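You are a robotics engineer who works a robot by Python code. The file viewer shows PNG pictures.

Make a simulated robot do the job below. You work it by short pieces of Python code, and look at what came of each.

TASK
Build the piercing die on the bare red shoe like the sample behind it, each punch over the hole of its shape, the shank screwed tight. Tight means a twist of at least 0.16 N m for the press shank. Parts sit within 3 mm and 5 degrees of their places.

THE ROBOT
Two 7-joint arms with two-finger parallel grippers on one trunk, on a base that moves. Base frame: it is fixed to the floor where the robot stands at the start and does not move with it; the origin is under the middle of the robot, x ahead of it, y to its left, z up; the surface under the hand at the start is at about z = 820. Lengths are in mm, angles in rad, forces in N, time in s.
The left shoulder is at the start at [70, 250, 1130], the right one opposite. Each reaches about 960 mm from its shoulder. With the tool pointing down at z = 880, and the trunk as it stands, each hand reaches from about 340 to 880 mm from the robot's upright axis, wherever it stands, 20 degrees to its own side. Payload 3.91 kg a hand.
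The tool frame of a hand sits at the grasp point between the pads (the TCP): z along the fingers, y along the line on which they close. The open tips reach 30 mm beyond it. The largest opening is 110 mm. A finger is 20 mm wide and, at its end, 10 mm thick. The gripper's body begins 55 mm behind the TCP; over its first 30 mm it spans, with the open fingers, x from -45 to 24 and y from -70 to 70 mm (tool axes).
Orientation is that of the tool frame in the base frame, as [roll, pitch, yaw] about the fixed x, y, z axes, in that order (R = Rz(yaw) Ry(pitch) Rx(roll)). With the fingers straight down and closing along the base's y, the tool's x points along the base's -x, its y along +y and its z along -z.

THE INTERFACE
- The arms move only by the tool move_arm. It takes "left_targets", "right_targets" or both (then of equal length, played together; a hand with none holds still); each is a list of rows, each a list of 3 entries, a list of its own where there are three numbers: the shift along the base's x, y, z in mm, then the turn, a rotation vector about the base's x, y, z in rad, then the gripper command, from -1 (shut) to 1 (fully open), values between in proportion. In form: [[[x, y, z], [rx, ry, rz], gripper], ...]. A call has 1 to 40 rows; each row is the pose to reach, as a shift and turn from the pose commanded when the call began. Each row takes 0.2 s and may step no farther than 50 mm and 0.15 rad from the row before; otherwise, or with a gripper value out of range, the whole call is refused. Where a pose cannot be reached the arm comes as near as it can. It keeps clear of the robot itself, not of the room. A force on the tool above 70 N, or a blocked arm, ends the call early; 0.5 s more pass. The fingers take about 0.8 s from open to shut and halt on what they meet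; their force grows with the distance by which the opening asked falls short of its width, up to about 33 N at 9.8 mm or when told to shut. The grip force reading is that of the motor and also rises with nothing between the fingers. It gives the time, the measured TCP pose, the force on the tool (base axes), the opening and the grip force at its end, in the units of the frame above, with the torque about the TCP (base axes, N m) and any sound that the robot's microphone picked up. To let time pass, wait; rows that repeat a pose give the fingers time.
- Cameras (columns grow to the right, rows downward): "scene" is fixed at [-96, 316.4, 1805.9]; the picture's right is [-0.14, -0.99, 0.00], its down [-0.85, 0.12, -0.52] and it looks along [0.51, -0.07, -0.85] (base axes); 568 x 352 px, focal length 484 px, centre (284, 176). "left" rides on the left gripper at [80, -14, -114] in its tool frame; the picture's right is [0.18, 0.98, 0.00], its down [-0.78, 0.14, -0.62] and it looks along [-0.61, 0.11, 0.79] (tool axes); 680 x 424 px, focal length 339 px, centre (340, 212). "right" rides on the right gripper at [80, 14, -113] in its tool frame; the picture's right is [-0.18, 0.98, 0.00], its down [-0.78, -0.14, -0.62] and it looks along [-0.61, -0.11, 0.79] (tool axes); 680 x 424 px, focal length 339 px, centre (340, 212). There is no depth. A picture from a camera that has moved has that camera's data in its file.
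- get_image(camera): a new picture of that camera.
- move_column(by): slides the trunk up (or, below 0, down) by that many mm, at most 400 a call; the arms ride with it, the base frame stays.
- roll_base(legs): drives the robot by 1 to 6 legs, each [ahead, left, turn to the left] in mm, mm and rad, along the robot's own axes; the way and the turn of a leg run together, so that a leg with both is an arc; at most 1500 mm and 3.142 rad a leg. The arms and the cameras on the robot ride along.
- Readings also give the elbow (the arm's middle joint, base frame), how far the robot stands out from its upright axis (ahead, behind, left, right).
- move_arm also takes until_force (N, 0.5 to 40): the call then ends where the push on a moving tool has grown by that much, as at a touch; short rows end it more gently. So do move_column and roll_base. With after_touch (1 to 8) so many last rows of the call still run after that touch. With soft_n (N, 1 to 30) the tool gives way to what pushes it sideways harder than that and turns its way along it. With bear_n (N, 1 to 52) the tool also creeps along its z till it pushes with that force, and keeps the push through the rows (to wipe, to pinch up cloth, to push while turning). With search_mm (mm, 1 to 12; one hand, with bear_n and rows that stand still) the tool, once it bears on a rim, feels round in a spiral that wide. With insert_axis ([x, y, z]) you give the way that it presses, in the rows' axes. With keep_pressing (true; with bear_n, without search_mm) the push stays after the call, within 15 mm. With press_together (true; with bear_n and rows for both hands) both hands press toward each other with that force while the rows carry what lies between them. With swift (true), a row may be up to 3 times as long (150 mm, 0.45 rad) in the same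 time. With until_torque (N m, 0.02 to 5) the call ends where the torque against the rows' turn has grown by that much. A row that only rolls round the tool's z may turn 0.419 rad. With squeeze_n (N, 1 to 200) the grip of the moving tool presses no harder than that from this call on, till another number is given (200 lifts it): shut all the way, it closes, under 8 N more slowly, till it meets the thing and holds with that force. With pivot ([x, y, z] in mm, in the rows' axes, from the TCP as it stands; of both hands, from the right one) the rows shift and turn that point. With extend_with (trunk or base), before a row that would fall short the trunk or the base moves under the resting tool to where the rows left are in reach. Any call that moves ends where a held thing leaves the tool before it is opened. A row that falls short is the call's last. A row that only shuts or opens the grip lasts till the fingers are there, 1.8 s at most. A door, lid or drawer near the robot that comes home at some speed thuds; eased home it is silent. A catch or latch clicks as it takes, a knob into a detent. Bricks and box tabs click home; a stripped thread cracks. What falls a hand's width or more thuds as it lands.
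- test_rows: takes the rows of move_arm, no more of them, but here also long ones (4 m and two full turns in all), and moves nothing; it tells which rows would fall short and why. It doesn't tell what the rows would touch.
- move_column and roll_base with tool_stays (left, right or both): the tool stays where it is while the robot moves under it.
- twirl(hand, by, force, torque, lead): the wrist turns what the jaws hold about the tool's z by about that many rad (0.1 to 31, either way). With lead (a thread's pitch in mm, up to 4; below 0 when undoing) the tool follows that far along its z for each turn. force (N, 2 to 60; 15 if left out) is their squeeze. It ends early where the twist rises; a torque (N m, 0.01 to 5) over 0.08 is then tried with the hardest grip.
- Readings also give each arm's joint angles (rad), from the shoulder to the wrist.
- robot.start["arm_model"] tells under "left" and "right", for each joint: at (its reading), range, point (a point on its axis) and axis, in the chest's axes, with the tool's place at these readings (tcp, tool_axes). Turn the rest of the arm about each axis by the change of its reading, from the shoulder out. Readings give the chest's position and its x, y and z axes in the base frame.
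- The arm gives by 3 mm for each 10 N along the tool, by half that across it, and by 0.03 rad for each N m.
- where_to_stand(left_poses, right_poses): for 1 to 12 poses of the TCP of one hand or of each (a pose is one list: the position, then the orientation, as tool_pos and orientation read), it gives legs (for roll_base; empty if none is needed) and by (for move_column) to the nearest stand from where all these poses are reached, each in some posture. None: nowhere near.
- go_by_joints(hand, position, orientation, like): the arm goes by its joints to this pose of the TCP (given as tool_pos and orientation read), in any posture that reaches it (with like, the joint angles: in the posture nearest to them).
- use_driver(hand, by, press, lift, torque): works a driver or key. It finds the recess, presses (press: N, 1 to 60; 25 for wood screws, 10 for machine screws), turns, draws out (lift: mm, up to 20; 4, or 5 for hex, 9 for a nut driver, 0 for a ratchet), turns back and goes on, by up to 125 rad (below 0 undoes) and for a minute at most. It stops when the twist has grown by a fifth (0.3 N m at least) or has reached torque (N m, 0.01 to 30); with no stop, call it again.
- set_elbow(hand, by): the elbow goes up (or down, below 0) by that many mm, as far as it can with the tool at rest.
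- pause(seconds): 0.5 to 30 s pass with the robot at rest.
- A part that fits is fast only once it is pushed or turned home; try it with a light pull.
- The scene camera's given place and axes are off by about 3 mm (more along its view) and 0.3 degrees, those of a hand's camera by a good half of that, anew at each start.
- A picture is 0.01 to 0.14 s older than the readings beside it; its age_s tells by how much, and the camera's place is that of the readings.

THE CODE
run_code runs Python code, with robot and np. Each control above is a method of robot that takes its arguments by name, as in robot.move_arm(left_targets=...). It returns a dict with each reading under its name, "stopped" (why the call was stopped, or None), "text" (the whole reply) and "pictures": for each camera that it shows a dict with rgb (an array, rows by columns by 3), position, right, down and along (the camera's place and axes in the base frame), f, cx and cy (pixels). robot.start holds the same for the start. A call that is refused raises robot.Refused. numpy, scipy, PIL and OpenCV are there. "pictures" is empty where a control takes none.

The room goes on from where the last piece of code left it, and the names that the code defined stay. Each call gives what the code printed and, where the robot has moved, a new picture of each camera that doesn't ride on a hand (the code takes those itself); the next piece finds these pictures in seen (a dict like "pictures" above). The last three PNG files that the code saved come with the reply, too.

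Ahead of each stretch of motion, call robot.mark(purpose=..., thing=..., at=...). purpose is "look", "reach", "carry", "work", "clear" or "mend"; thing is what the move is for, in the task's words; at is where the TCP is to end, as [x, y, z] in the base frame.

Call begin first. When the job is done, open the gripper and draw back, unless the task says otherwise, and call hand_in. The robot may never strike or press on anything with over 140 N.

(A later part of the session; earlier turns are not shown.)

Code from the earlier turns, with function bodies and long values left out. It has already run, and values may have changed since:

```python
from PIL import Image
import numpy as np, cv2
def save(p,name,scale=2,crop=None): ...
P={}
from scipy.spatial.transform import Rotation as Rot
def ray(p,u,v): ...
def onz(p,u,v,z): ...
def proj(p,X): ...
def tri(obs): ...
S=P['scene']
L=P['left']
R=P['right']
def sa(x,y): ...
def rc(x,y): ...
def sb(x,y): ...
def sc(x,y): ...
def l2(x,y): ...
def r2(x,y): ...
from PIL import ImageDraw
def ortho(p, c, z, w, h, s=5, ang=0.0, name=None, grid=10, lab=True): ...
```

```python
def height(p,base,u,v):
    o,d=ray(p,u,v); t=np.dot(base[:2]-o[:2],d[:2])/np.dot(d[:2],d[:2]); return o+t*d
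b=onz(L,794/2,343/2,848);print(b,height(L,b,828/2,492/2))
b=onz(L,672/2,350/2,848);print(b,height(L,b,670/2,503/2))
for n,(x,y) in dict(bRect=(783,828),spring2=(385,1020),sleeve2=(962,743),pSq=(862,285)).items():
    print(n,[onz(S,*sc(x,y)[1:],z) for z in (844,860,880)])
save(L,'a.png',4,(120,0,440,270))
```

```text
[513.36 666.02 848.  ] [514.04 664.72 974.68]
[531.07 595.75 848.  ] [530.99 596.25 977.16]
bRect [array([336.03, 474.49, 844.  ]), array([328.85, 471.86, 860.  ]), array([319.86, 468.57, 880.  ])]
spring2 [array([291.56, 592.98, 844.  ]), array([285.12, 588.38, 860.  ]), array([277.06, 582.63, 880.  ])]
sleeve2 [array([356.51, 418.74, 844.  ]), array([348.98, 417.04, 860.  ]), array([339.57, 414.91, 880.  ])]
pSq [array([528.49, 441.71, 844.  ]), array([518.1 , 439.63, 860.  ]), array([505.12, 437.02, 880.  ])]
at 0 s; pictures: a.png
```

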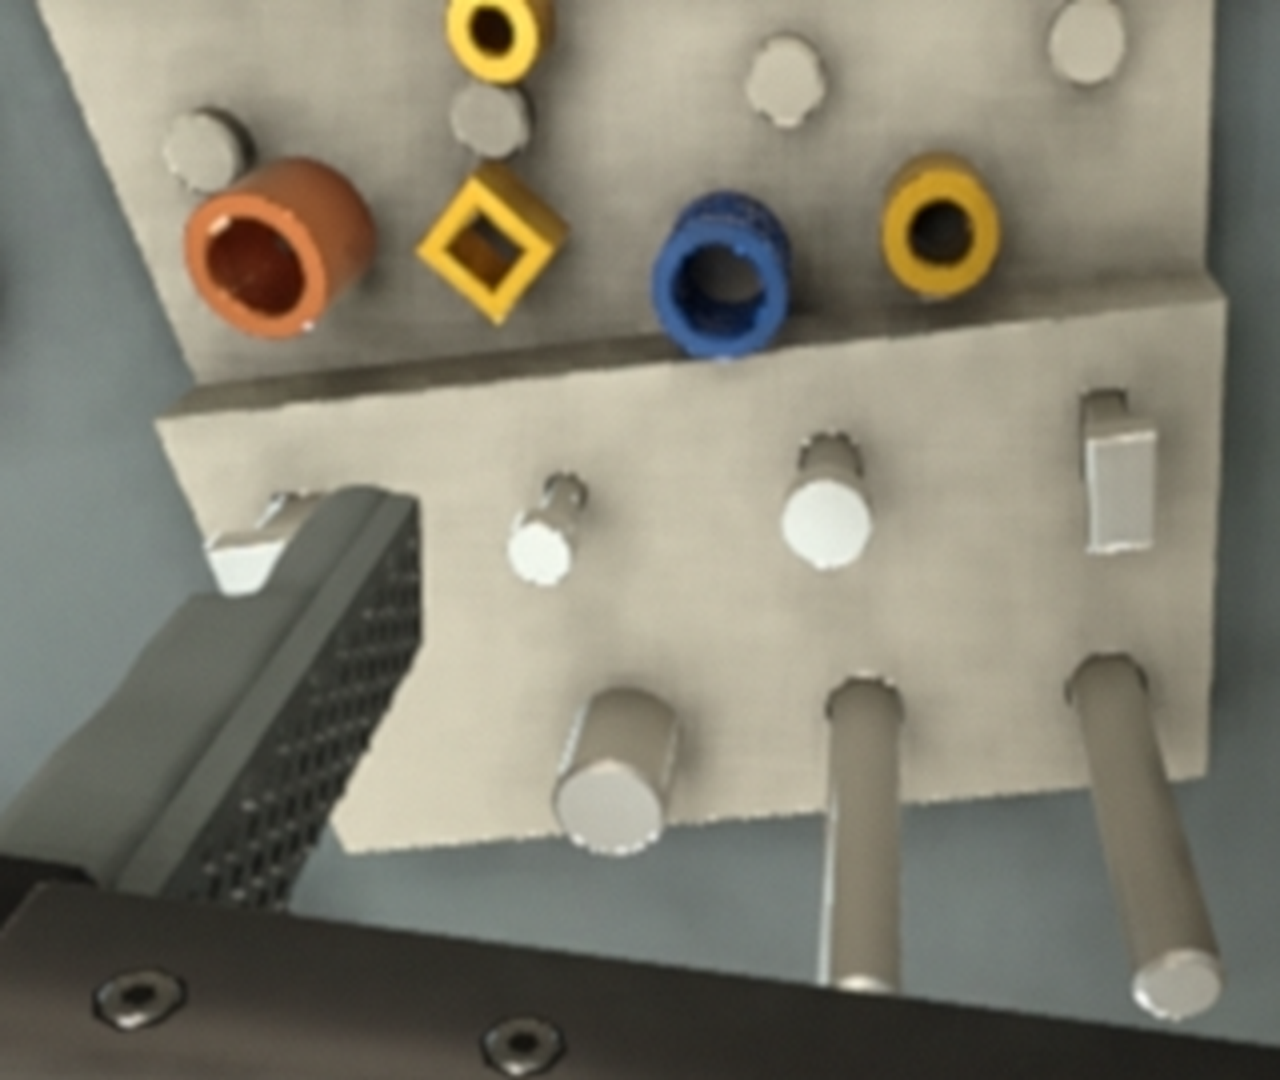

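```python
from scipy.spatial.transform import Slerp
from scipy.ndimage import gaussian_filter1d
import pickle, os
R0=np.diag([-1.,1,-1])
def RY(yaw_deg,pitch_deg=0,roll_deg=0):
    return Rot.from_euler('z',yaw_deg,degrees=True).as_matrix()@Rot.from_euler('y',-pitch_deg,degrees=True).as_matrix()@Rot.from_euler('x',roll_deg,degrees=True).as_matrix()@R0
ST=dict(robot.start)
GR={'left':1.0,'right':1.0}
def upd(r):
    for k,v in r.items():
        if k!='pictures': ST[k]=v
    return r
def pose(h):
    return np.array(ST[h+'_tool_pos'],float), Rot.from_euler('xyz',ST[h+'_orientation']).as_matrix()
def ypr(Rm):
    M=Rm@R0.T
    y,p,r=Rot.from_matrix(M).as_euler('ZYX',degrees=True)
    return np.array([y,-p,r])
def G(mm): return float(np.clip(mm/55-1,-1,1))
def show(r,h):
    p,Rm=pose(h)
    print(h,'t',r.get('t'),'pos',p,'ypr',ypr(Rm),'F',r.get(h+'_wrist_force'),'T',r.get(h+'_torque'),'w',r.get(h+'_grip_width'),'gf',r.get(h+'_finger_force'),'stop:',r.get('stopped'))
    known=('t:','left_','right_','trunk travel','robot x','stands out','chest ')
    for l in r['text'].split('\n'):
        if l.strip() and not l.startswith(known): print('   >',l)
def mkpath(h,wps,v=40,w=0.12,blend=25,n=None,start=None):
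    """wps: list of (pos, R or None, grip or None). Smooth path, eased at both ends."""
    p0,Rs=pose(h) if start is None else start
    Ps=[p0];Rl=[Rs];Gs=[GR[h]]
    for wp in wps:
        Ps.append(np.array(wp[0],float));Rl.append(Rl[-1] if len(wp)<2 or wp[1] is None else wp[1]);Gs.append(Gs[-1] if len(wp)<3 or wp[2] is None else wp[2])
    Ps=np.array(Ps);Rr=Rot.from_matrix(np.array(Rl))
    seg=[max(np.linalg.norm(Ps[i+1]-Ps[i]),(Rr[i+1]*Rr[i].inv()).magnitude()*v/w,1e-3) for i in range(len(Ps)-1)]
    T=np.r_[0,np.cumsum(seg)]
    M=2000;tt=np.linspace(0,T[-1],M)
    X=np.stack([np.interp(tt,T,Ps[:,k]) for k in range(3)],1)
    q=Slerp(T,Rr)(np.clip(tt,0,T[-1])).as_quat()
    for i in range(1,M):
        if q[i]@q[i-1]<0:q[i]*=-1
    g=np.interp(tt,T,Gs)
    if len(wps)>1 and blend>0:
        sg=blend/2/(T[-1]/M)
        def sm(A):
            pad=M-1
            B=np.concatenate([2*A[0]-A[pad:0:-1],A,2*A[-1]-A[-2:-pad-2:-1]])
            return gaussian_filter1d(B,sg,axis=0,mode='nearest')[pad:pad+M]
        X=sm(X);q=sm(q)
    if n is None: n=int(np.ceil(T[-1]/v*1.0+ (2 if T[-1]>v else 1 if T[-1]>8 else 0)))
    n=max(n,1)
    # trapezoid timing
    vel=np.minimum(1,np.minimum((np.arange(n)+1)/2.5,(n-np.arange(n))/3.0));s=np.cumsum(vel)/vel.sum()
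    idx=np.clip(np.round(s*(M-1)).astype(int),0,M-1)
    rows=[]
    for i in idx:
        rv=(Rot.from_quat(q[i])*Rot.from_matrix(Rs).inv()).as_rotvec()
        rows.append([[float(x) for x in X[i]-p0],[float(x) for x in rv],float(np.clip(g[i],-1,1))])
    return rows
def run(h,rows,quiet=False,**kw):
    r=upd(robot.move_arm(**{h+'_targets':rows},**kw)); GR[h]=rows[-1][2]
    if not quiet: show(r,h)
    return r
def go(h,wps,v=40,w=0.12,blend=25,n=None,quiet=False,**kw):
    return run(h,mkpath(h,wps,v,w,blend,n),quiet,**kw)
def go2(wl,wr,v=40,w=0.12,blend=25,**kw):
    n=max(len(mkpath('left',wl,v,w,blend)),len(mkpath('right',wr,v,w,blend)))
    a=mkpath('left',wl,v,w,blend,n);b=mkpath('right',wr,v,w,blend,n)
    r=upd(robot.move_arm(left_targets=a,right_targets=b,**kw));GR['left']=a[-1][2];GR['right']=b[-1][2]
    show(r,'left');show(r,'right');return r
def test(h,wps,**k):
    rows=mkpath(h,wps,**k);r=robot.test_rows(**{h+'_targets':rows});print(len(rows),'rows:',r['text'][:700]);return r
PIC={}
def snap(c,name):
    r=upd(robot.get_image(camera=c));p=dict(r['pictures'][c]);p['cam']=c
    if c!='scene': p['tcp'],p['R']=pose(c)
    PIC[name]=p
    pickle.dump(PIC,open('pics.pkl','wb'))
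    return p
for c,n in (('scene','S0'),('left','L0'),('right','R0')): snap(c,n)
print(robot.get_image(camera='left').keys())
test('right',[((585,240,985),RY(16,45))])
test('left',[((395,560,965),RY(16),G(60))])
```

```text
dict_keys(['stopped', 'text', 'taken', 'pictures'])
10 rows: every row is in reach
5 rows: every row is in reach
at 0 s; pictures: scene
```

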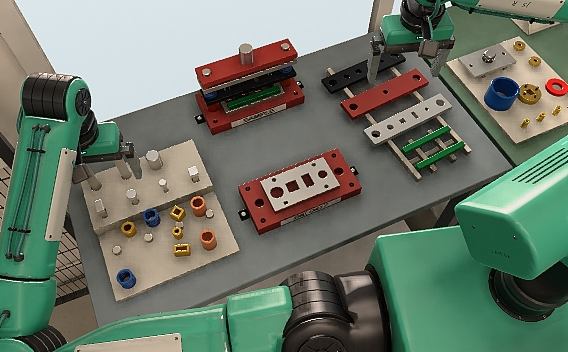

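```python
def camT(p):
    return np.array(p['position'],float), np.stack([p['right'],p['down'],p['along']],1)
MOUNT={}
for h,n in (('left','L0'),('right','R0')):
    c,Rc=camT(PIC[n]);t,Rt=PIC[n]['tcp'],PIC[n]['R']
    MOUNT[h]=(Rt.T@(c-t),Rt.T@Rc);print(MOUNT[h])
robot.mark(purpose="look",thing="sample die",at=[585,240,985])
r=go('right',[((585,240,985),RY(16,45))])
print(r['pictures'].keys())
p=snap('right','R1');save(p,'r.png',2)
```

```text
(array([  79.13,  -13.32, -113.03]), array([[ 0.18, -0.77, -0.61],
       [ 0.98,  0.14,  0.11],
       [ 0.  , -0.62,  0.79]]))
(array([  80.85,   16.18, -113.57]), array([[-0.18, -0.77, -0.61],
       [ 0.98, -0.14, -0.11],
       [ 0.  , -0.62,  0.79]]))
right t 3.1 pos [584.3 239.3 984.7] ypr [16.36 44.92 -0.44] F [0.7, 0.3, 0.5] T [0.0, 0.01, 0.0] w 110.0 gf 0.1 stop: None
   > right joints allow a turn about the tool's z of: [5.061, -1.571]
dict_keys([])
at 3 s; pictures: scene, r.png
```

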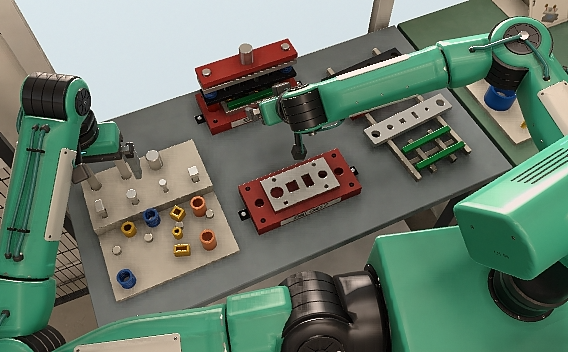

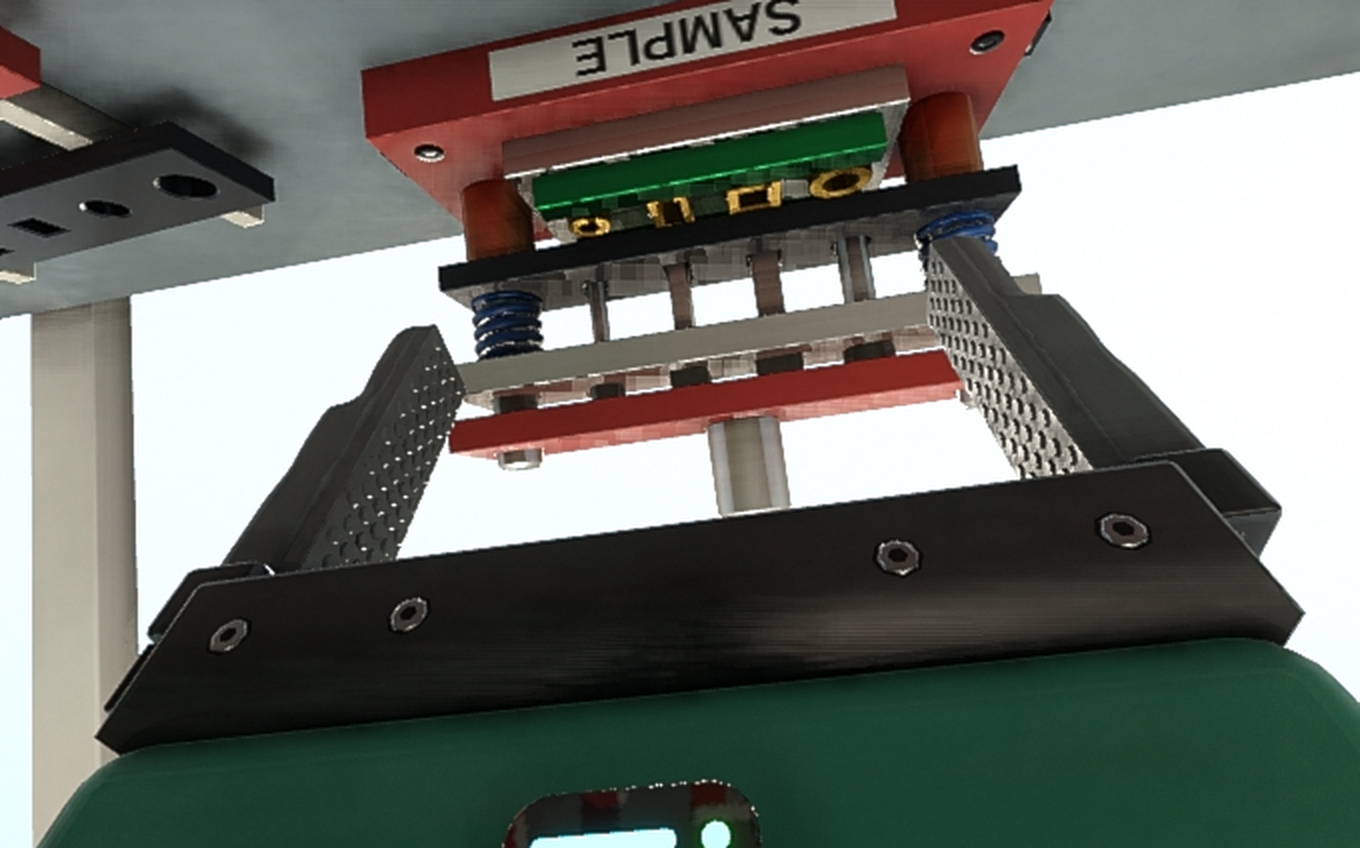

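```python
p=PIC['R1']
im=Image.fromarray(p['rgb']).crop((170,0,540,270)).resize((370*4,270*4),Image.LANCZOS).rotate(180);im.save('a.png')
# sample geometry
S=PIC['S0']
def sA(x,y): return (S,185+x/10,30+y/10)
def R1(x,y): return (PIC['R1'],x/2,y/2)
for n,o in dict(boltL=[sA(305,912),R1(987,42)],boltR=[sA(1108,630),R1(429,152)],cornerR=[sA(1197,660),R1(366,137)],cornerRb=[sA(1190,725),R1(362,71)],
  blackR=[sA(1113,437),R1(440,292)],pillarTopR=[sA(1003,160),R1(520,466)],redR=[sA(1128,242),R1(449,450)],greenL=[sA(437,768),R1(887,143)],dieL=[sA(415,827),R1(910,100)]).items(): print(n,*tri(o))
```

```text
boltL [655.92 379.91 854.21] [array([-0.3,  1. ]), array([-2.4,  3.6])]
boltR [728.21 168.59 845.78] [array([-0.7,  0. ]), array([-2.2, -0. ])]
cornerR [715.26 147.18 845.78] [array([-0.6, -0.1]), array([-2.2, -0.4])]
cornerRb [720.81 146.45 813.17] [array([-0.4, -0.1]), array([-1.5, -0.4])]
blackR [741.91 166.35 902.56] [array([-0.7,  0. ]), array([-2.1,  0.1])]
pillarTopR [762.05 191.63 979.47] [array([-0.8,  0.1]), array([-2.1,  0.4])]
redR [739.13 165.04 971.7 ] [array([-0.9, -0. ]), array([-2.7,  0.3])]
greenL [673.53 343.64 882.27] [array([-0.5,  1. ]), array([-2.7,  3.1])]
dieL [665.12 350.75 870.67] [array([-0.5,  1.1]), array([-2.8,  3.6])]
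at 3 s; pictures: a.png
```

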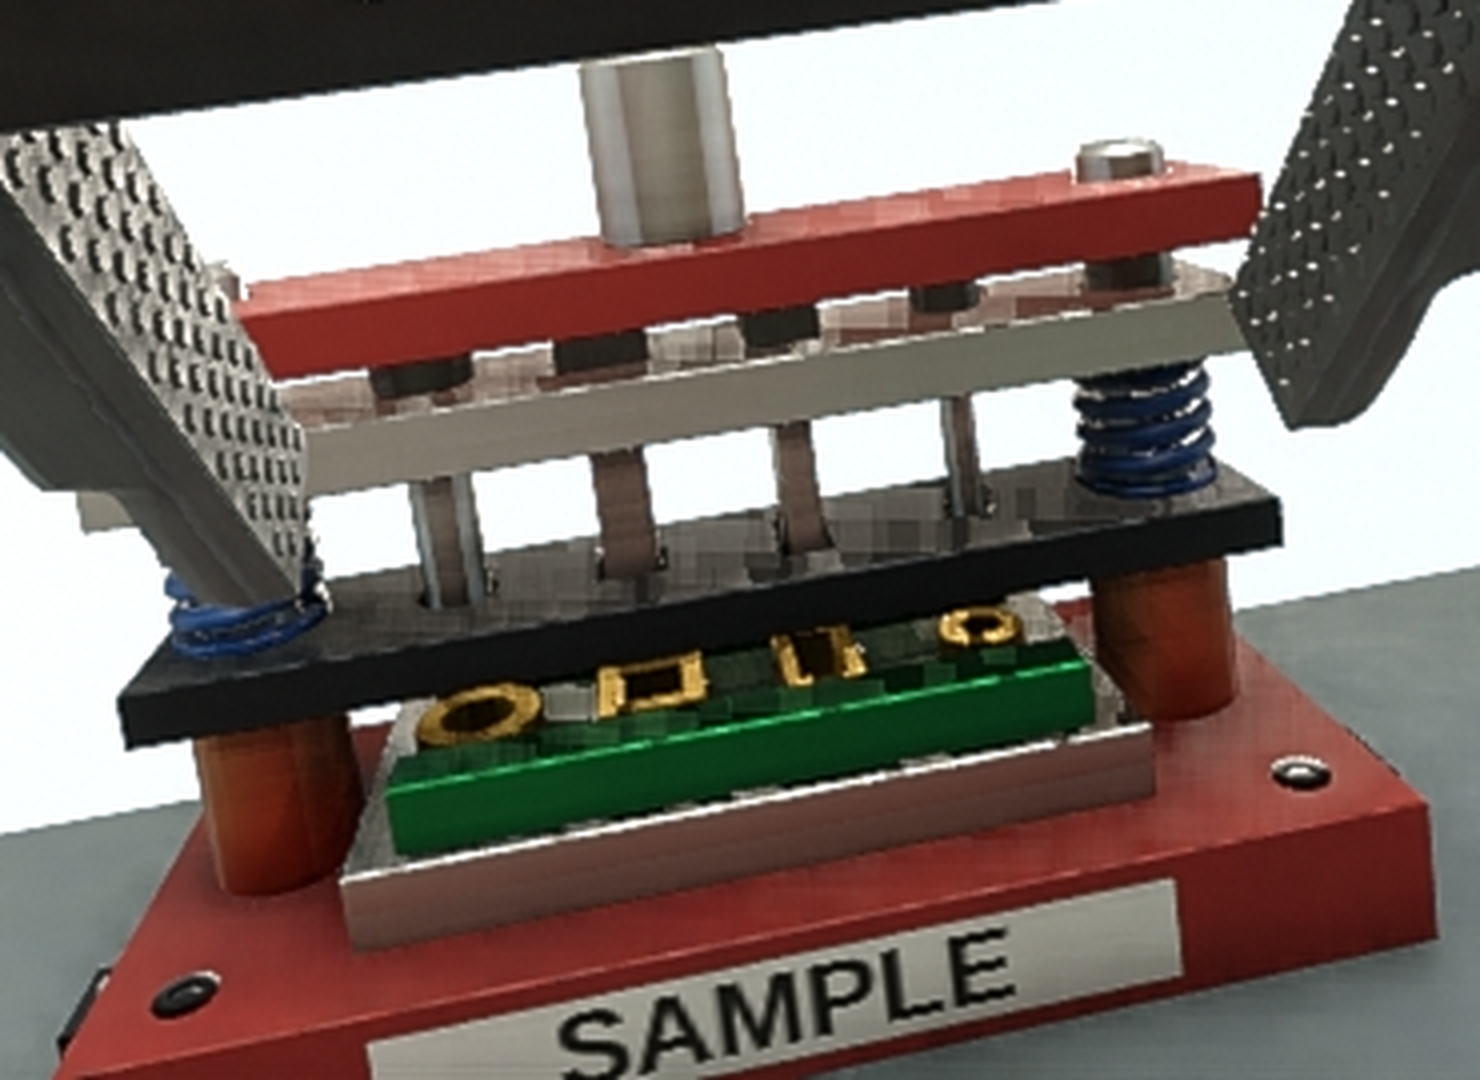

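```python
test('right',[((525,-95,965),RY(-69),G(40))])
robot.mark(purpose="reach",thing="green strip guide",at=[525,-95,965])
r=go('right',[((525,-95,965),RY(-69),G(40))])
robot.mark(purpose="reach",thing="large round die button",at=[396,589,925])
r=go('left',[((396,589,925),RY(16.5),G(46))])
save(snap('right','R2'),'r.png',2);save(snap('left','L1'),'l.png',2)
```

```text
16 rows: every row is in reach
right t 7.0 pos [525.2 -97.3 967. ] ypr [-69.3    0.11  -0.03] F [-0.7, -0.1, 0.3] T [0.0, 0.0, 0.04] w 40.0 gf 0.2 stop: None
   > right joints allow a turn about the tool's z of: [3.491, -2.269]
left t 9.3 pos [395.2 586.5 925.1] ypr [16.48 -0.11  0.03] F [-0.3, -0.6, 0.1] T [0.0, -0.01, -0.03] w 45.5 gf 0.0 stop: None
   > left joints allow a turn about the tool's z of: [3.491, -2.443]
at 9 s; pictures: scene, r.png, l.png
```

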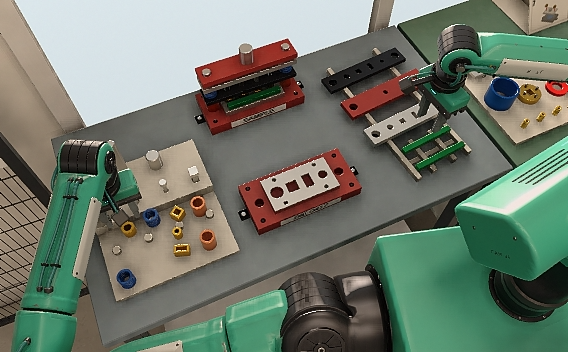

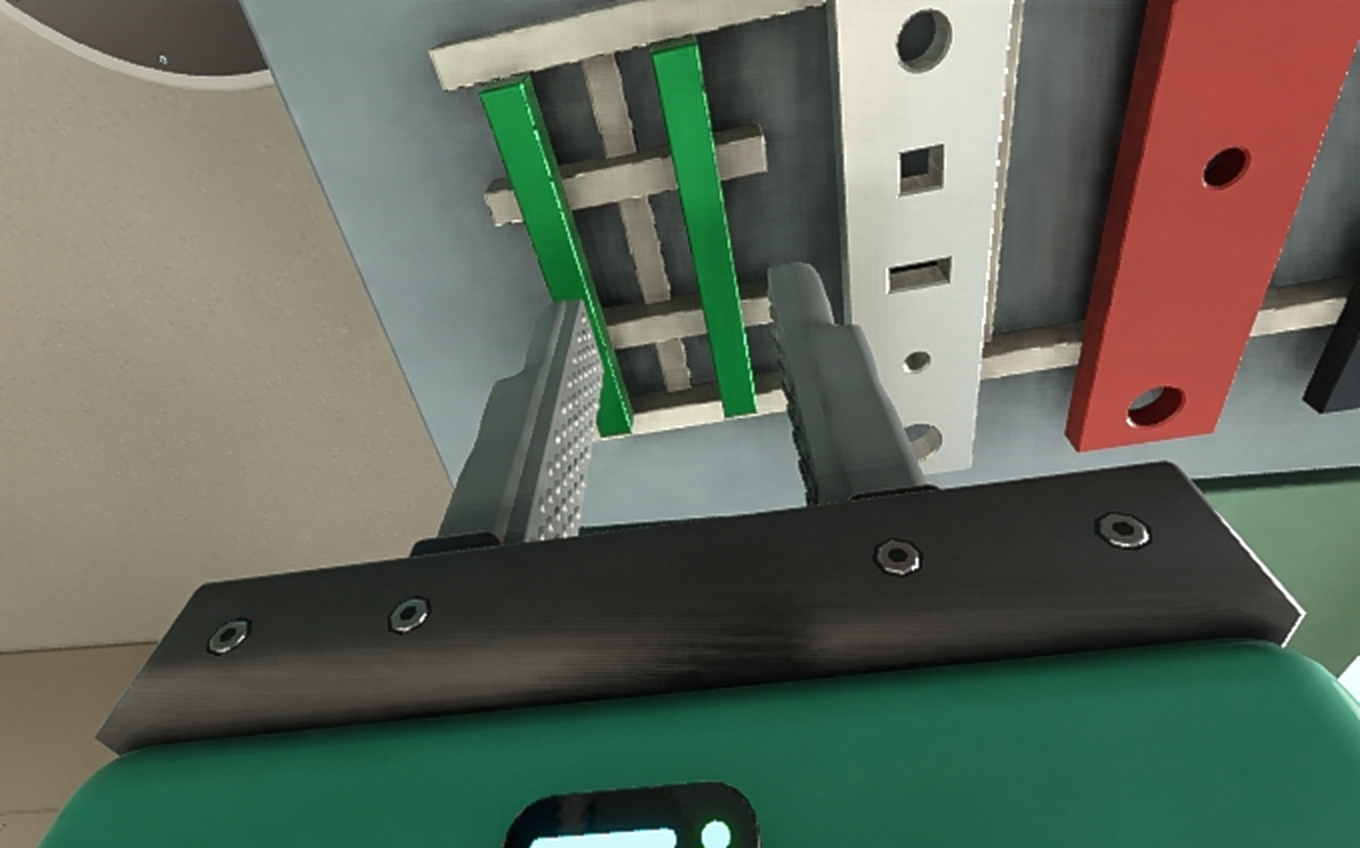

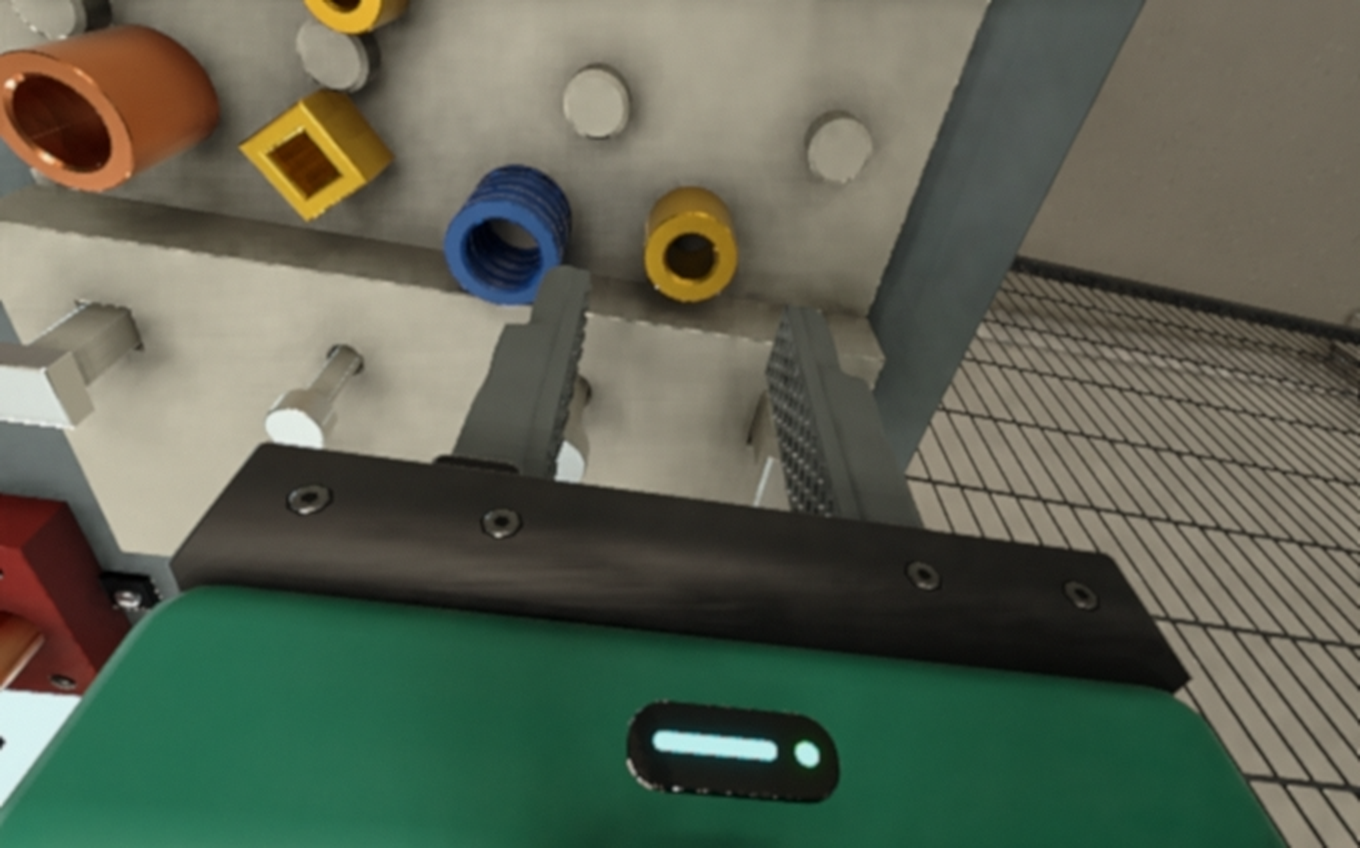

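```python
def fixpose(p):
    c,Rc=camT(p);mt,mR=MOUNT[p['cam']]
    Rt=Rc@mR.T;U,_,Vt=np.linalg.svd(Rt);Rt=U@Vt
    p['R']=Rt;p['tcp']=c-Rt@mt
for n in ('R1','R2','L1'):
    p=PIC[n];print(n,p['tcp'],ypr(p['R']));fixpose(p);print('   ',p['tcp'],ypr(p['R']))
def crops(items,name,s=8):
    ims=[]
    for p,box,lines in items:
        im=Image.fromarray(p['rgb']).crop(box);im=im.resize((im.width*s,im.height*s),Image.BICUBIC)
        d=ImageDraw.Draw(im,'RGBA')
        for u in range(int(np.ceil(box[0]/10)*10),box[2],10):
            d.line([((u-box[0])*s,0),((u-box[0])*s,8)],fill=(255,0,0,255));d.text(((u-box[0])*s+2,8),str(u),fill=(255,255,0,255))
        for v in range(int(np.ceil(box[1]/10)*10),box[3],10):
            d.line([(0,(v-box[1])*s),(8,(v-box[1])*s)],fill=(255,0,0,255));d.text((10,(v-box[1])*s-5),str(v),fill=(255,255,0,255))
        for X in lines or []:
            q=(proj(p,X)-box[:2])*s
            d.line([tuple(a) for a in q],fill=(255,0,255,255),width=1)
        ims.append(im)
    nc=2 if len(ims)>1 else 1;nr=(len(ims)+nc-1)//nc
    W=max(i.width for i in ims);H=max(i.height for i in ims)
    out=Image.new('RGB',(W*nc,H*nr))
    for k,im in enumerate(ims): out.paste(im,((k%nc)*W,(k//nc)*H))
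    out.save(name)
def fingerlines(p,w):
    out=[]
    for sg in (-1,1):
        y=sg*w/2
        out.append(np.array([[10,y,-30],[10,y,30],[-10,y,30],[-10,y,-30]])@p['R'].T+p['tcp'])
    return out
L0,L1,R0p,R2=PIC['L0'],PIC['L1'],PIC['R0'],PIC['R2']
crops([(L0,(160,110,250,190),fingerlines(L0,110)),(L0,(430,150,520,230),fingerlines(L0,110)),(L1,(230,120,320,200),fingerlines(L1,45.5)),(L1,(360,140,450,220),fingerlines(L1,45.5))],'a.png')
crops([(R0p,(160,150,250,230),fingerlines(R0p,110)),(R0p,(450,105,540,185),fingerlines(R0p,110)),(R2,(235,135,325,215),fingerlines(R2,40)),(R2,(365,120,455,200),fingerlines(R2,40))],'b.png')
```

```text
R1 [584.3 239.3 984.7] [16.36 44.92 -0.44]
    [585.07 237.65 985.42] [16.27 44.92 -0.26]
R2 [525.3 -97.4 966.9] [-69.3    0.11  -0.03]
    [522.96 -97.   966.63] [-69.27   0.15   0.04]
L1 [395.2 586.5 925.1] [16.48 -0.11  0.03]
    [395.07 584.26 926.43] [16.52 -0.17 -0.01]
at 9 s; pictures: a.png, b.png
```

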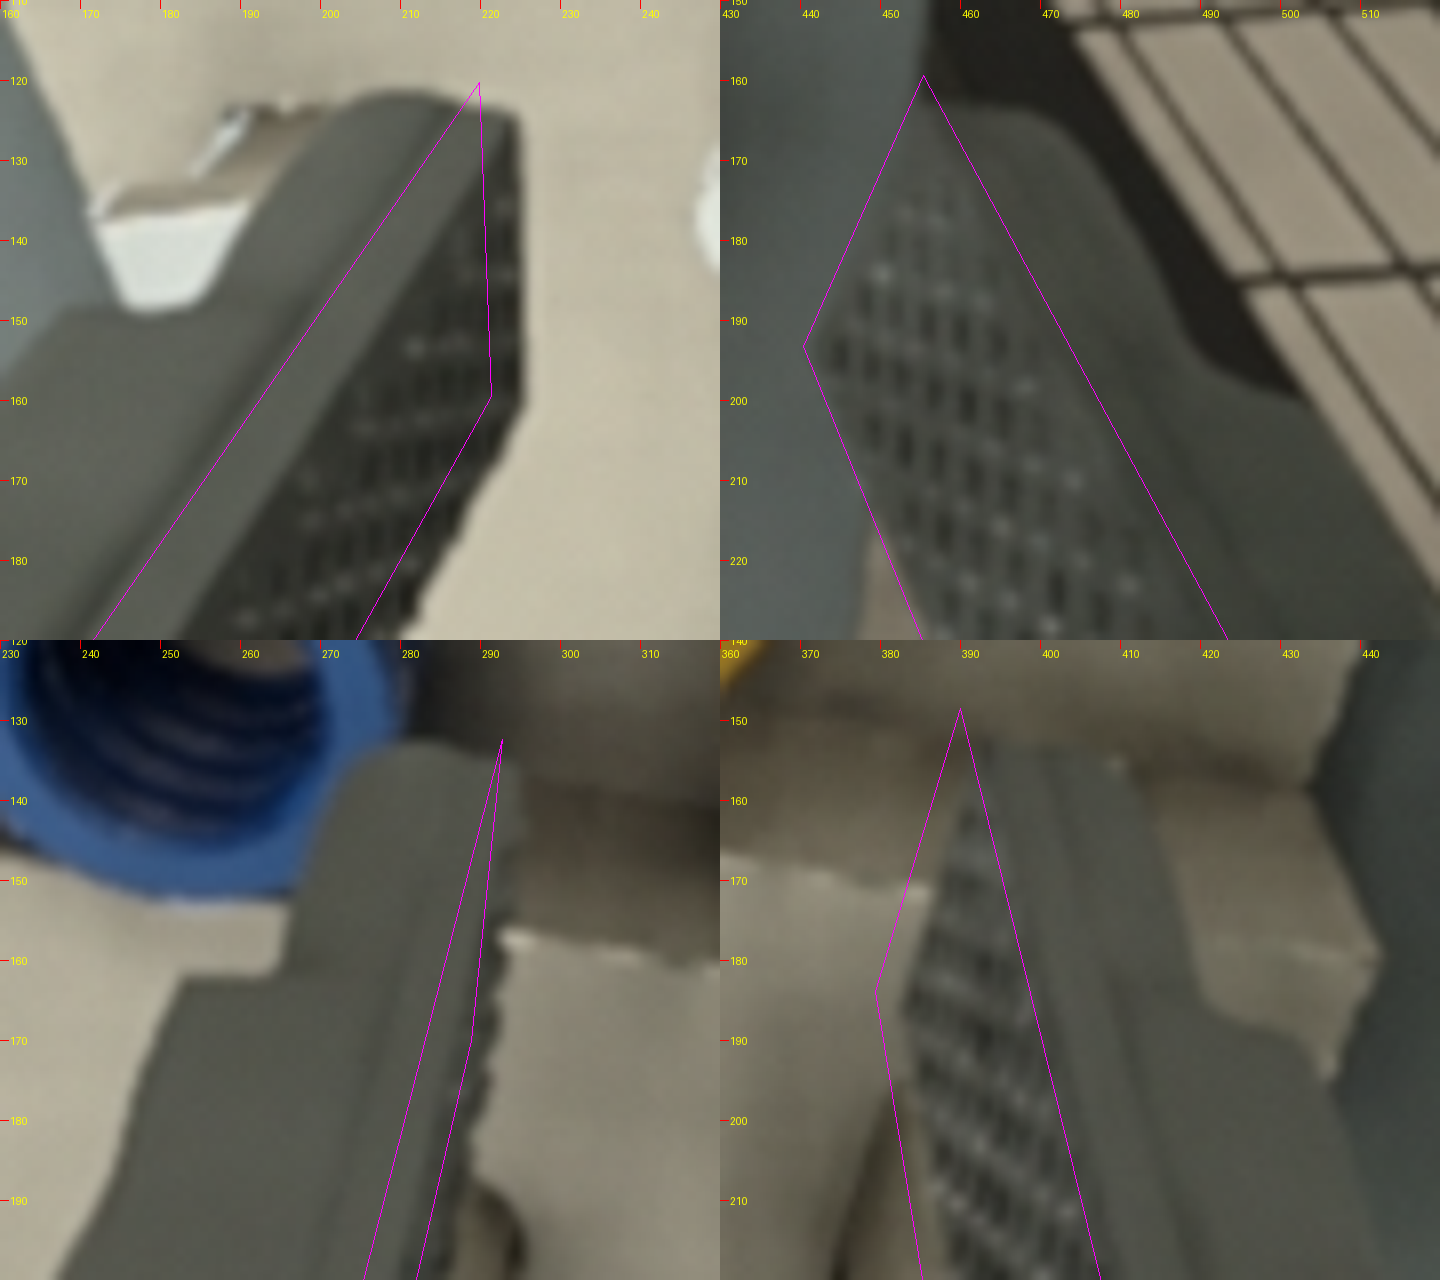

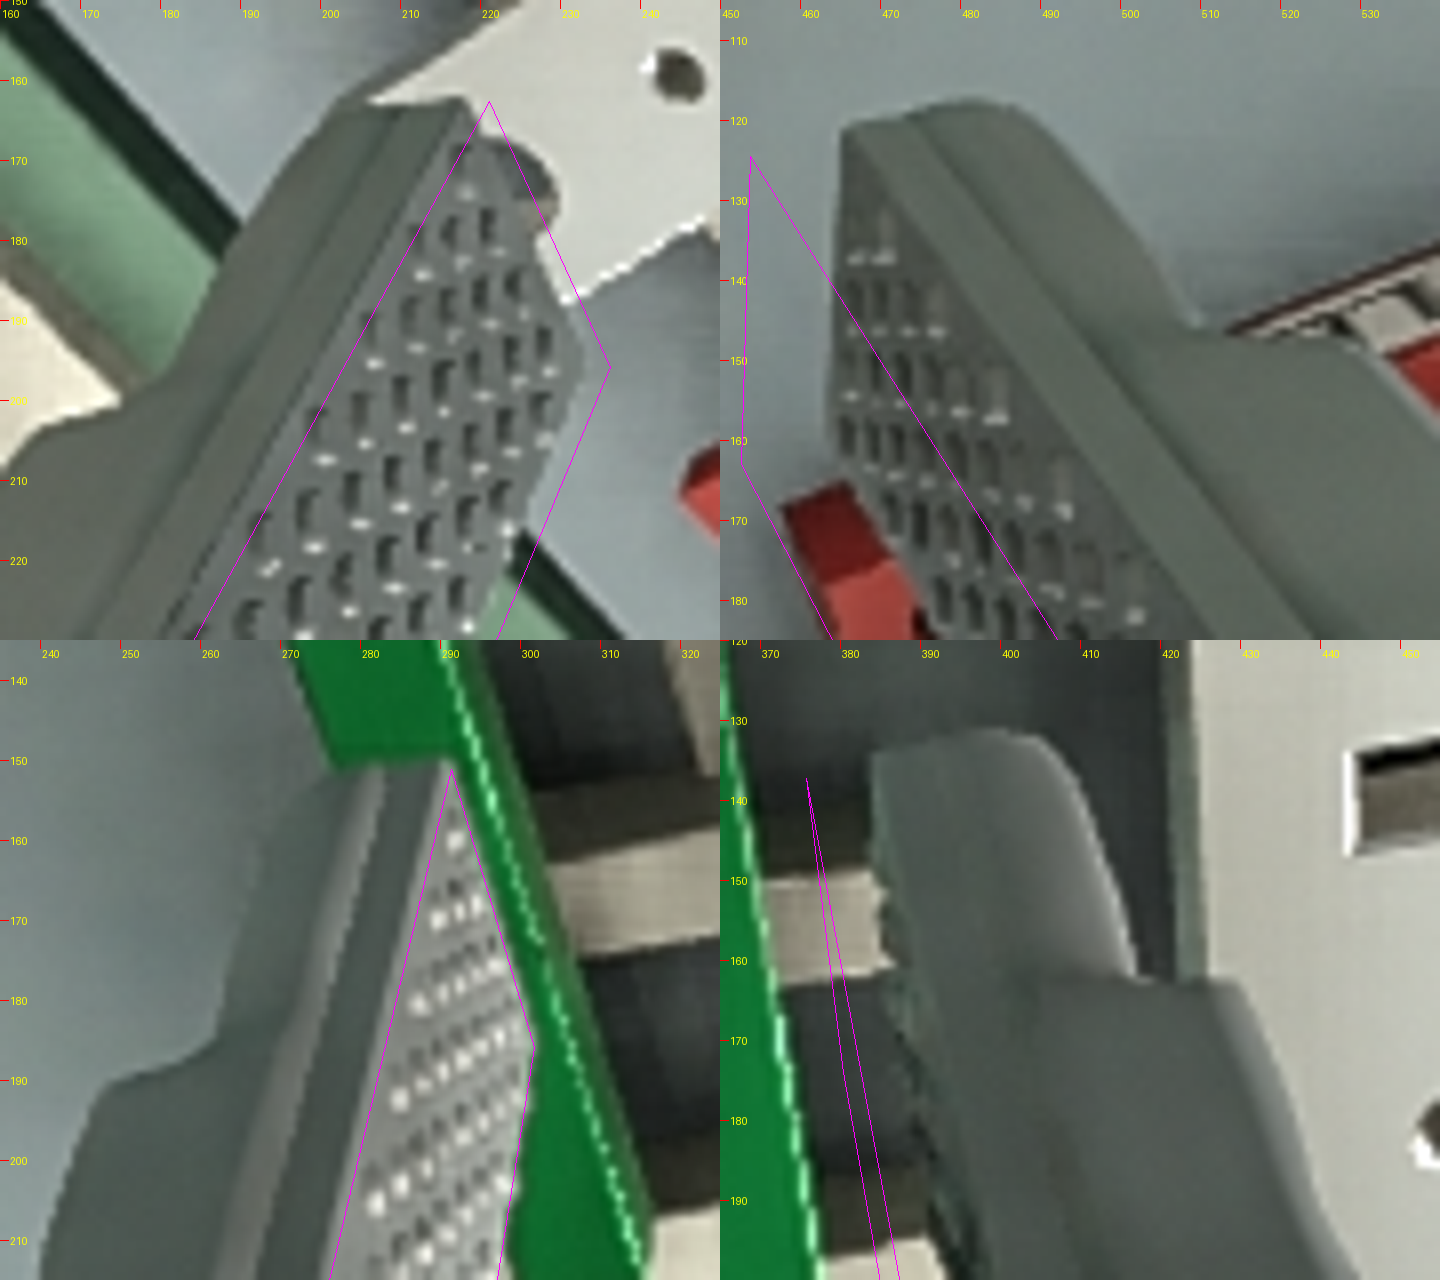

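```python
for i in range(2):
  for h in ('left','right'):
    r=robot.get_image(camera=h);p=r['pictures'][h]
    t,Rt=pose(h);c,Rc=camT(p)
    print(r['text'],r['taken']);print(h,c,Rt.T@(c-t));print(np.round(Rt.T@Rc,4).tolist())
print(ST['text'])
print(ST['robot x, y, heading'],ST['chest position'],ST['chest axes'])
```

```text
taken 
left [ 323.3  549.1 1039.7] [  79.78  -15.4  -114.45]
[[0.1782, -0.775, -0.6064], [0.9841, 0.1414, 0.1084], [0.0017, -0.616, 0.7878]]
taken 
right [ 509.3  -15.4 1080. ] [  82.14   13.94 -113.27]
[[-0.1769, -0.7741, -0.6078], [0.9842, -0.1395, -0.1088], [-0.0005, -0.6175, 0.7867]]
taken 
left [ 323.3  549.1 1039.7] [  79.78  -15.4  -114.45]
[[0.1782, -0.775, -0.6064], [0.9841, 0.1414, 0.1084], [0.0017, -0.616, 0.7878]]
taken 
right [ 509.3  -15.4 1080. ] [  82.14   13.94 -113.27]
[[-0.1769, -0.7741, -0.6078], [0.9842, -0.1395, -0.1088], [-0.0005, -0.6175, 0.7867]]
taken
[3.1, 3.7, -0.001] [3.4, 1.4, 1127.9] [[1.0, 0.0, -0.0029], [0.0, 1.0, -0.0014], [0.0029, 0.0014, 1.0]]
at 9 s; pictures: none, as the robot has not moved
```

```python
from scipy.ndimage import map_coordinates, gaussian_filter
from scipy.optimize import least_squares
def circ(c,r,z,n=48,a0=0,a1=360):
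    a=np.radians(np.linspace(a0,a1,n));return np.stack([c[0]+r*np.cos(a),c[1]+r*np.sin(a),np.full(n,z)],1)
def seg(A,B,n=12,trim=0.1):
    t=np.linspace(trim,1-trim,n)[:,None];return np.array(A,float)*(1-t)+np.array(B,float)*t
def loc(c,yaw,a,b,z):
    y=np.radians(yaw);return np.array([c[0]+a*np.cos(y)-b*np.sin(y),c[1]+a*np.sin(y)+b*np.cos(y),z])
def rect(c,yaw,la,lb,z,n=12,trim=0.1,sides=(0,1,2,3)):
    # la along the yaw direction; sides: 0 far(+a),1 left(+b),2 near(-a),3 right(-b)
    K=[loc(c,yaw,la/2,-lb/2,z),loc(c,yaw,la/2,lb/2,z),loc(c,yaw,-la/2,lb/2,z),loc(c,yaw,-la/2,-lb/2,z)]
    return [seg(K[i],K[(i+1)%4],n,trim) for i in sides]
def fimg(p):
    if '_f' not in p: p['_f']=gaussian_filter(p['rgb'].astype(np.float32),(0.5,0.5,0))
    return p['_f']
def findedges(p,curves,rng,thr=4):
    Q=[];N=[]
    for X in curves:
        q=proj(p,X);t=np.gradient(q,axis=0);t/=np.linalg.norm(t,axis=1,keepdims=True)+1e-9
        Q.append(q);N.append(np.stack([t[:,1],-t[:,0]],1))
    Q=np.concatenate(Q);N=np.concatenate(N)
    s=np.arange(-rng-1,rng+1.01,0.25)
    pts=Q[:,None,:]+s[None,:,None]*N[:,None,:]-0.5
    f=fimg(p)
    prof=np.stack([map_coordinates(f[...,k],[pts[...,1],pts[...,0]],order=1,mode='nearest') for k in range(3)],-1)
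    g=np.linalg.norm(prof[:,4:]-prof[:,:-4],axis=-1);sc_=s[2:-2]
    gw=g*np.exp(-0.5*(sc_/(rng*1.0))**2)
    k=gw.argmax(1);off=np.zeros(len(Q));gm=g[np.arange(len(Q)),k]
    for i in range(len(Q)):
        lo,hi=max(0,k[i]-4),min(len(sc_),k[i]+5);wv=np.maximum(g[i,lo:hi]-0.6*gm[i],0);off[i]=(wv*sc_[lo:hi]).sum()/(wv.sum()+1e-9)
    H,W=f.shape[:2]
    ok=(gm>thr)&(Q[:,0]>2)&(Q[:,0]<W-2)&(Q[:,1]>2)&(Q[:,1]<H-2)&(np.abs(off)<rng)
    return Q+off[:,None]*N,N,ok
def fit(views,x0,free=None,rngs=(6,3,2),prior=None,verbose=True):
    """views: list of (pic or function(x)->pic, function(x)->curves)"""
    x=np.array(x0,float);free=list(range(len(x))) if free is None else list(free)
    gp=lambda p,x:p(x) if callable(p) else p
    for rng in rngs:
        E=[findedges(gp(p,x),m(x),rng) for p,m in views]
        def res(y):
            xx=x.copy();xx[free]=y;out=[]
            for (p,m),(Q,N,ok) in zip(views,E):
                q=proj(gp(p,xx),np.concatenate(m(xx)));out.append(((q-Q)*N).sum(1)[ok])
            if prior: out.append(np.atleast_1d(prior(xx)))
            return np.concatenate(out)
        s=least_squares(res,x[free],loss='cauchy',f_scale=max(0.4,rng/6));x[free]=s.x
    if verbose: print('fit',np.round(x,2),'med res %.2f'%np.median(np.abs(s.fun)),'n',len(s.fun))
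    return x
def view(items,name,size=700,pad=25):
    ims=[]
    for p,curves in items:
        q=proj(p,np.concatenate(curves));lo=q.min(0)-pad;hi=q.max(0)+pad
        box=tuple(int(a) for a in (max(lo[0],0),max(lo[1],0),min(hi[0],p['rgb'].shape[1]),min(hi[1],p['rgb'].shape[0])))
        s=size/max(box[2]-box[0],box[3]-box[1])
        im=Image.fromarray(p['rgb']).crop(box);w0,h0=im.size;im=im.resize((int(w0*s),int(h0*s)),Image.BICUBIC);d=ImageDraw.Draw(im)
        for X in curves:
            for a in (proj(p,X)-box[:2])*[im.width/w0,im.height/h0]: d.ellipse([a[0]-1,a[1]-1,a[0]+1,a[1]+1],fill=(255,0,255))
        ims.append(im)
    nc=2 if len(ims)>1 else 1;nr=(len(ims)+nc-1)//nc
    W=max(i.width for i in ims);H=max(i.height for i in ims)
    out=Image.new('RGB',(W*nc,H*nr))
    for k,im in enumerate(ims): out.paste(im,((k%nc)*W,(k//nc)*H))
    out.save(name)
feat=dict(bBig=((710,117),(690,257),844,14,7.5),spring=((601,145),(501,252),855,15,10),peg1=((783,21),(840,149),832,9,None),peg2=((633,41),(595,102),832,9,None),sleeve=((366,132),(60,122),862,15,10),pSmall=((511,276),(296,428),880,8,None))
OB={}
for n,(a,b,z,ro,ri) in feat.items():
    OB[n]=[]
    for p,uv in ((L0,a),(L1,b)):
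        c=onz(p,uv[0]/2,uv[1]/2,z)
        m=(lambda x,z=z:[circ(x[:2],x[2],z)]+([circ(x[:2],x[3],z)] if ri else []))
        x=fit([(p,m)],[c[0],c[1],ro,ri or 0],free=[0,1,2,3] if ri else [0,1,2],rngs=(4,2,2))
        OB[n].append(proj(p,[x[0],x[1],z]))
    print(n,*tri([(L0,*OB[n][0]),(L1,*OB[n][1])]))
def withpose(p,t,Rt,mt,mR):
    q=dict(p);Rc=Rt@mR;q['position']=t+Rt@mt;q['right'],q['down'],q['along']=Rc.T;return q
mt=np.array([80,-14,-114.]);mR=MOUNT['left'][1]
A=withpose(L0,np.array([398.2,576.1,1081.2]),Rot.from_euler('xyz',[-3.141,-0.002,-3.141]).as_matrix(),mt,mR)
B=withpose(L1,*pose('left'),mt,mR)
for n in OB: print('readings',n,*tri([(A,*OB[n][0]),(B,*OB[n][1])]))
```

```text
fit [400.45 591.96  14.     7.88] med res 0.13 n 96
fit [400.61 591.65  14.2    8.34] med res 0.18 n 96
bBig [400.57 591.82 843.84] [array([-0.2,  0.1]), array([ 0.3, -0. ])]
fit [420.24 541.16  16.27  11.08] med res 0.21 n 96
fit [420.17 539.94  16.21  11.56] med res 0.22 n 91
spring [420.45 540.5  854.38] [array([-0.6, -0.1]), array([1. , 0.4])]
fit [356.14 617.81   8.43   0.  ] med res 0.18 n 38
fit [355.23 617.69   8.88   0.  ] med res 0.36 n 48
peg1 [355.89 618.13 830.39] [array([ 0.2, -0.5]), array([-0.5,  0.6])]
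fit [377.13 550.09   8.85   0.  ] med res 0.34 n 48
fit [375.78 548.85   8.95   0.  ] med res 0.29 n 48
peg2 [379.91 549.16 815.23] [array([-0.4,  0. ]), array([0.6, 0.1])]
fit [431.93 434.75  15.97  11.04] med res 0.17 n 96
fit [432.08 432.77  15.73  10.76] med res 0.41 n 67
sleeve [430.16 435.76 865.87] [array([-0.6, -0.6]), array([1.1, 1.3])]
fit [484.1  505.04   7.77   0.  ] med res 0.19 n 48
fit [489.26 502.56   8.04   0.  ] med res 0.33 n 47
pSmall [478.47 506.28 890.47] [array([-0.7, -0.2]), array([1.2, 0.5])]
readings bBig [398.06 591.26 849.9 ] [array([ 0.5, -0.3]), array([-0.9,  0.2])]
readings spring [419.68 540.85 854.73] [array([0.5, 0. ]), array([-0.8, -0.3])]
readings peg1 [354.   616.13 840.27] [array([ 0.3, -0.6]), array([-0.8,  0.7])]
readings peg2 [377.4  549.68 824.32] [array([ 0.6, -0.2]), array([-1.1, -0.1])]
readings sleeve [432.09 433.2  860.34] [array([0.2, 0.2]), array([-0.4, -0.5])]
readings pSmall [479.21 506.14 888.73] [array([0.4, 0.1]), array([-0.7, -0.3])]
at 9 s; pictures: none, as the robot has not moved
```

```python
crops([(L1,(140,235,170,265),None),(L1,(235,247,265,277),None),(L1,(446,273,476,303),None),(L1,(526,283,556,313),None)],'a.png',s=14)
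crops([(R2,(100,303,130,333),None),(R2,(190,292,220,322),None),(R2,(434,263,464,293),None),(R2,(546,250,576,280),None)],'b.png',s=14)
R1p=PIC['R1']
crops([(R1p,(190,150,250,215),None),(R1p,(445,105,505,175),None),(L1,(275,125,305,195),None),(L1,(370,140,410,205),None)],'c.png',s=10)
```

```text
at 9 s; pictures: a.png, b.png, c.png
```

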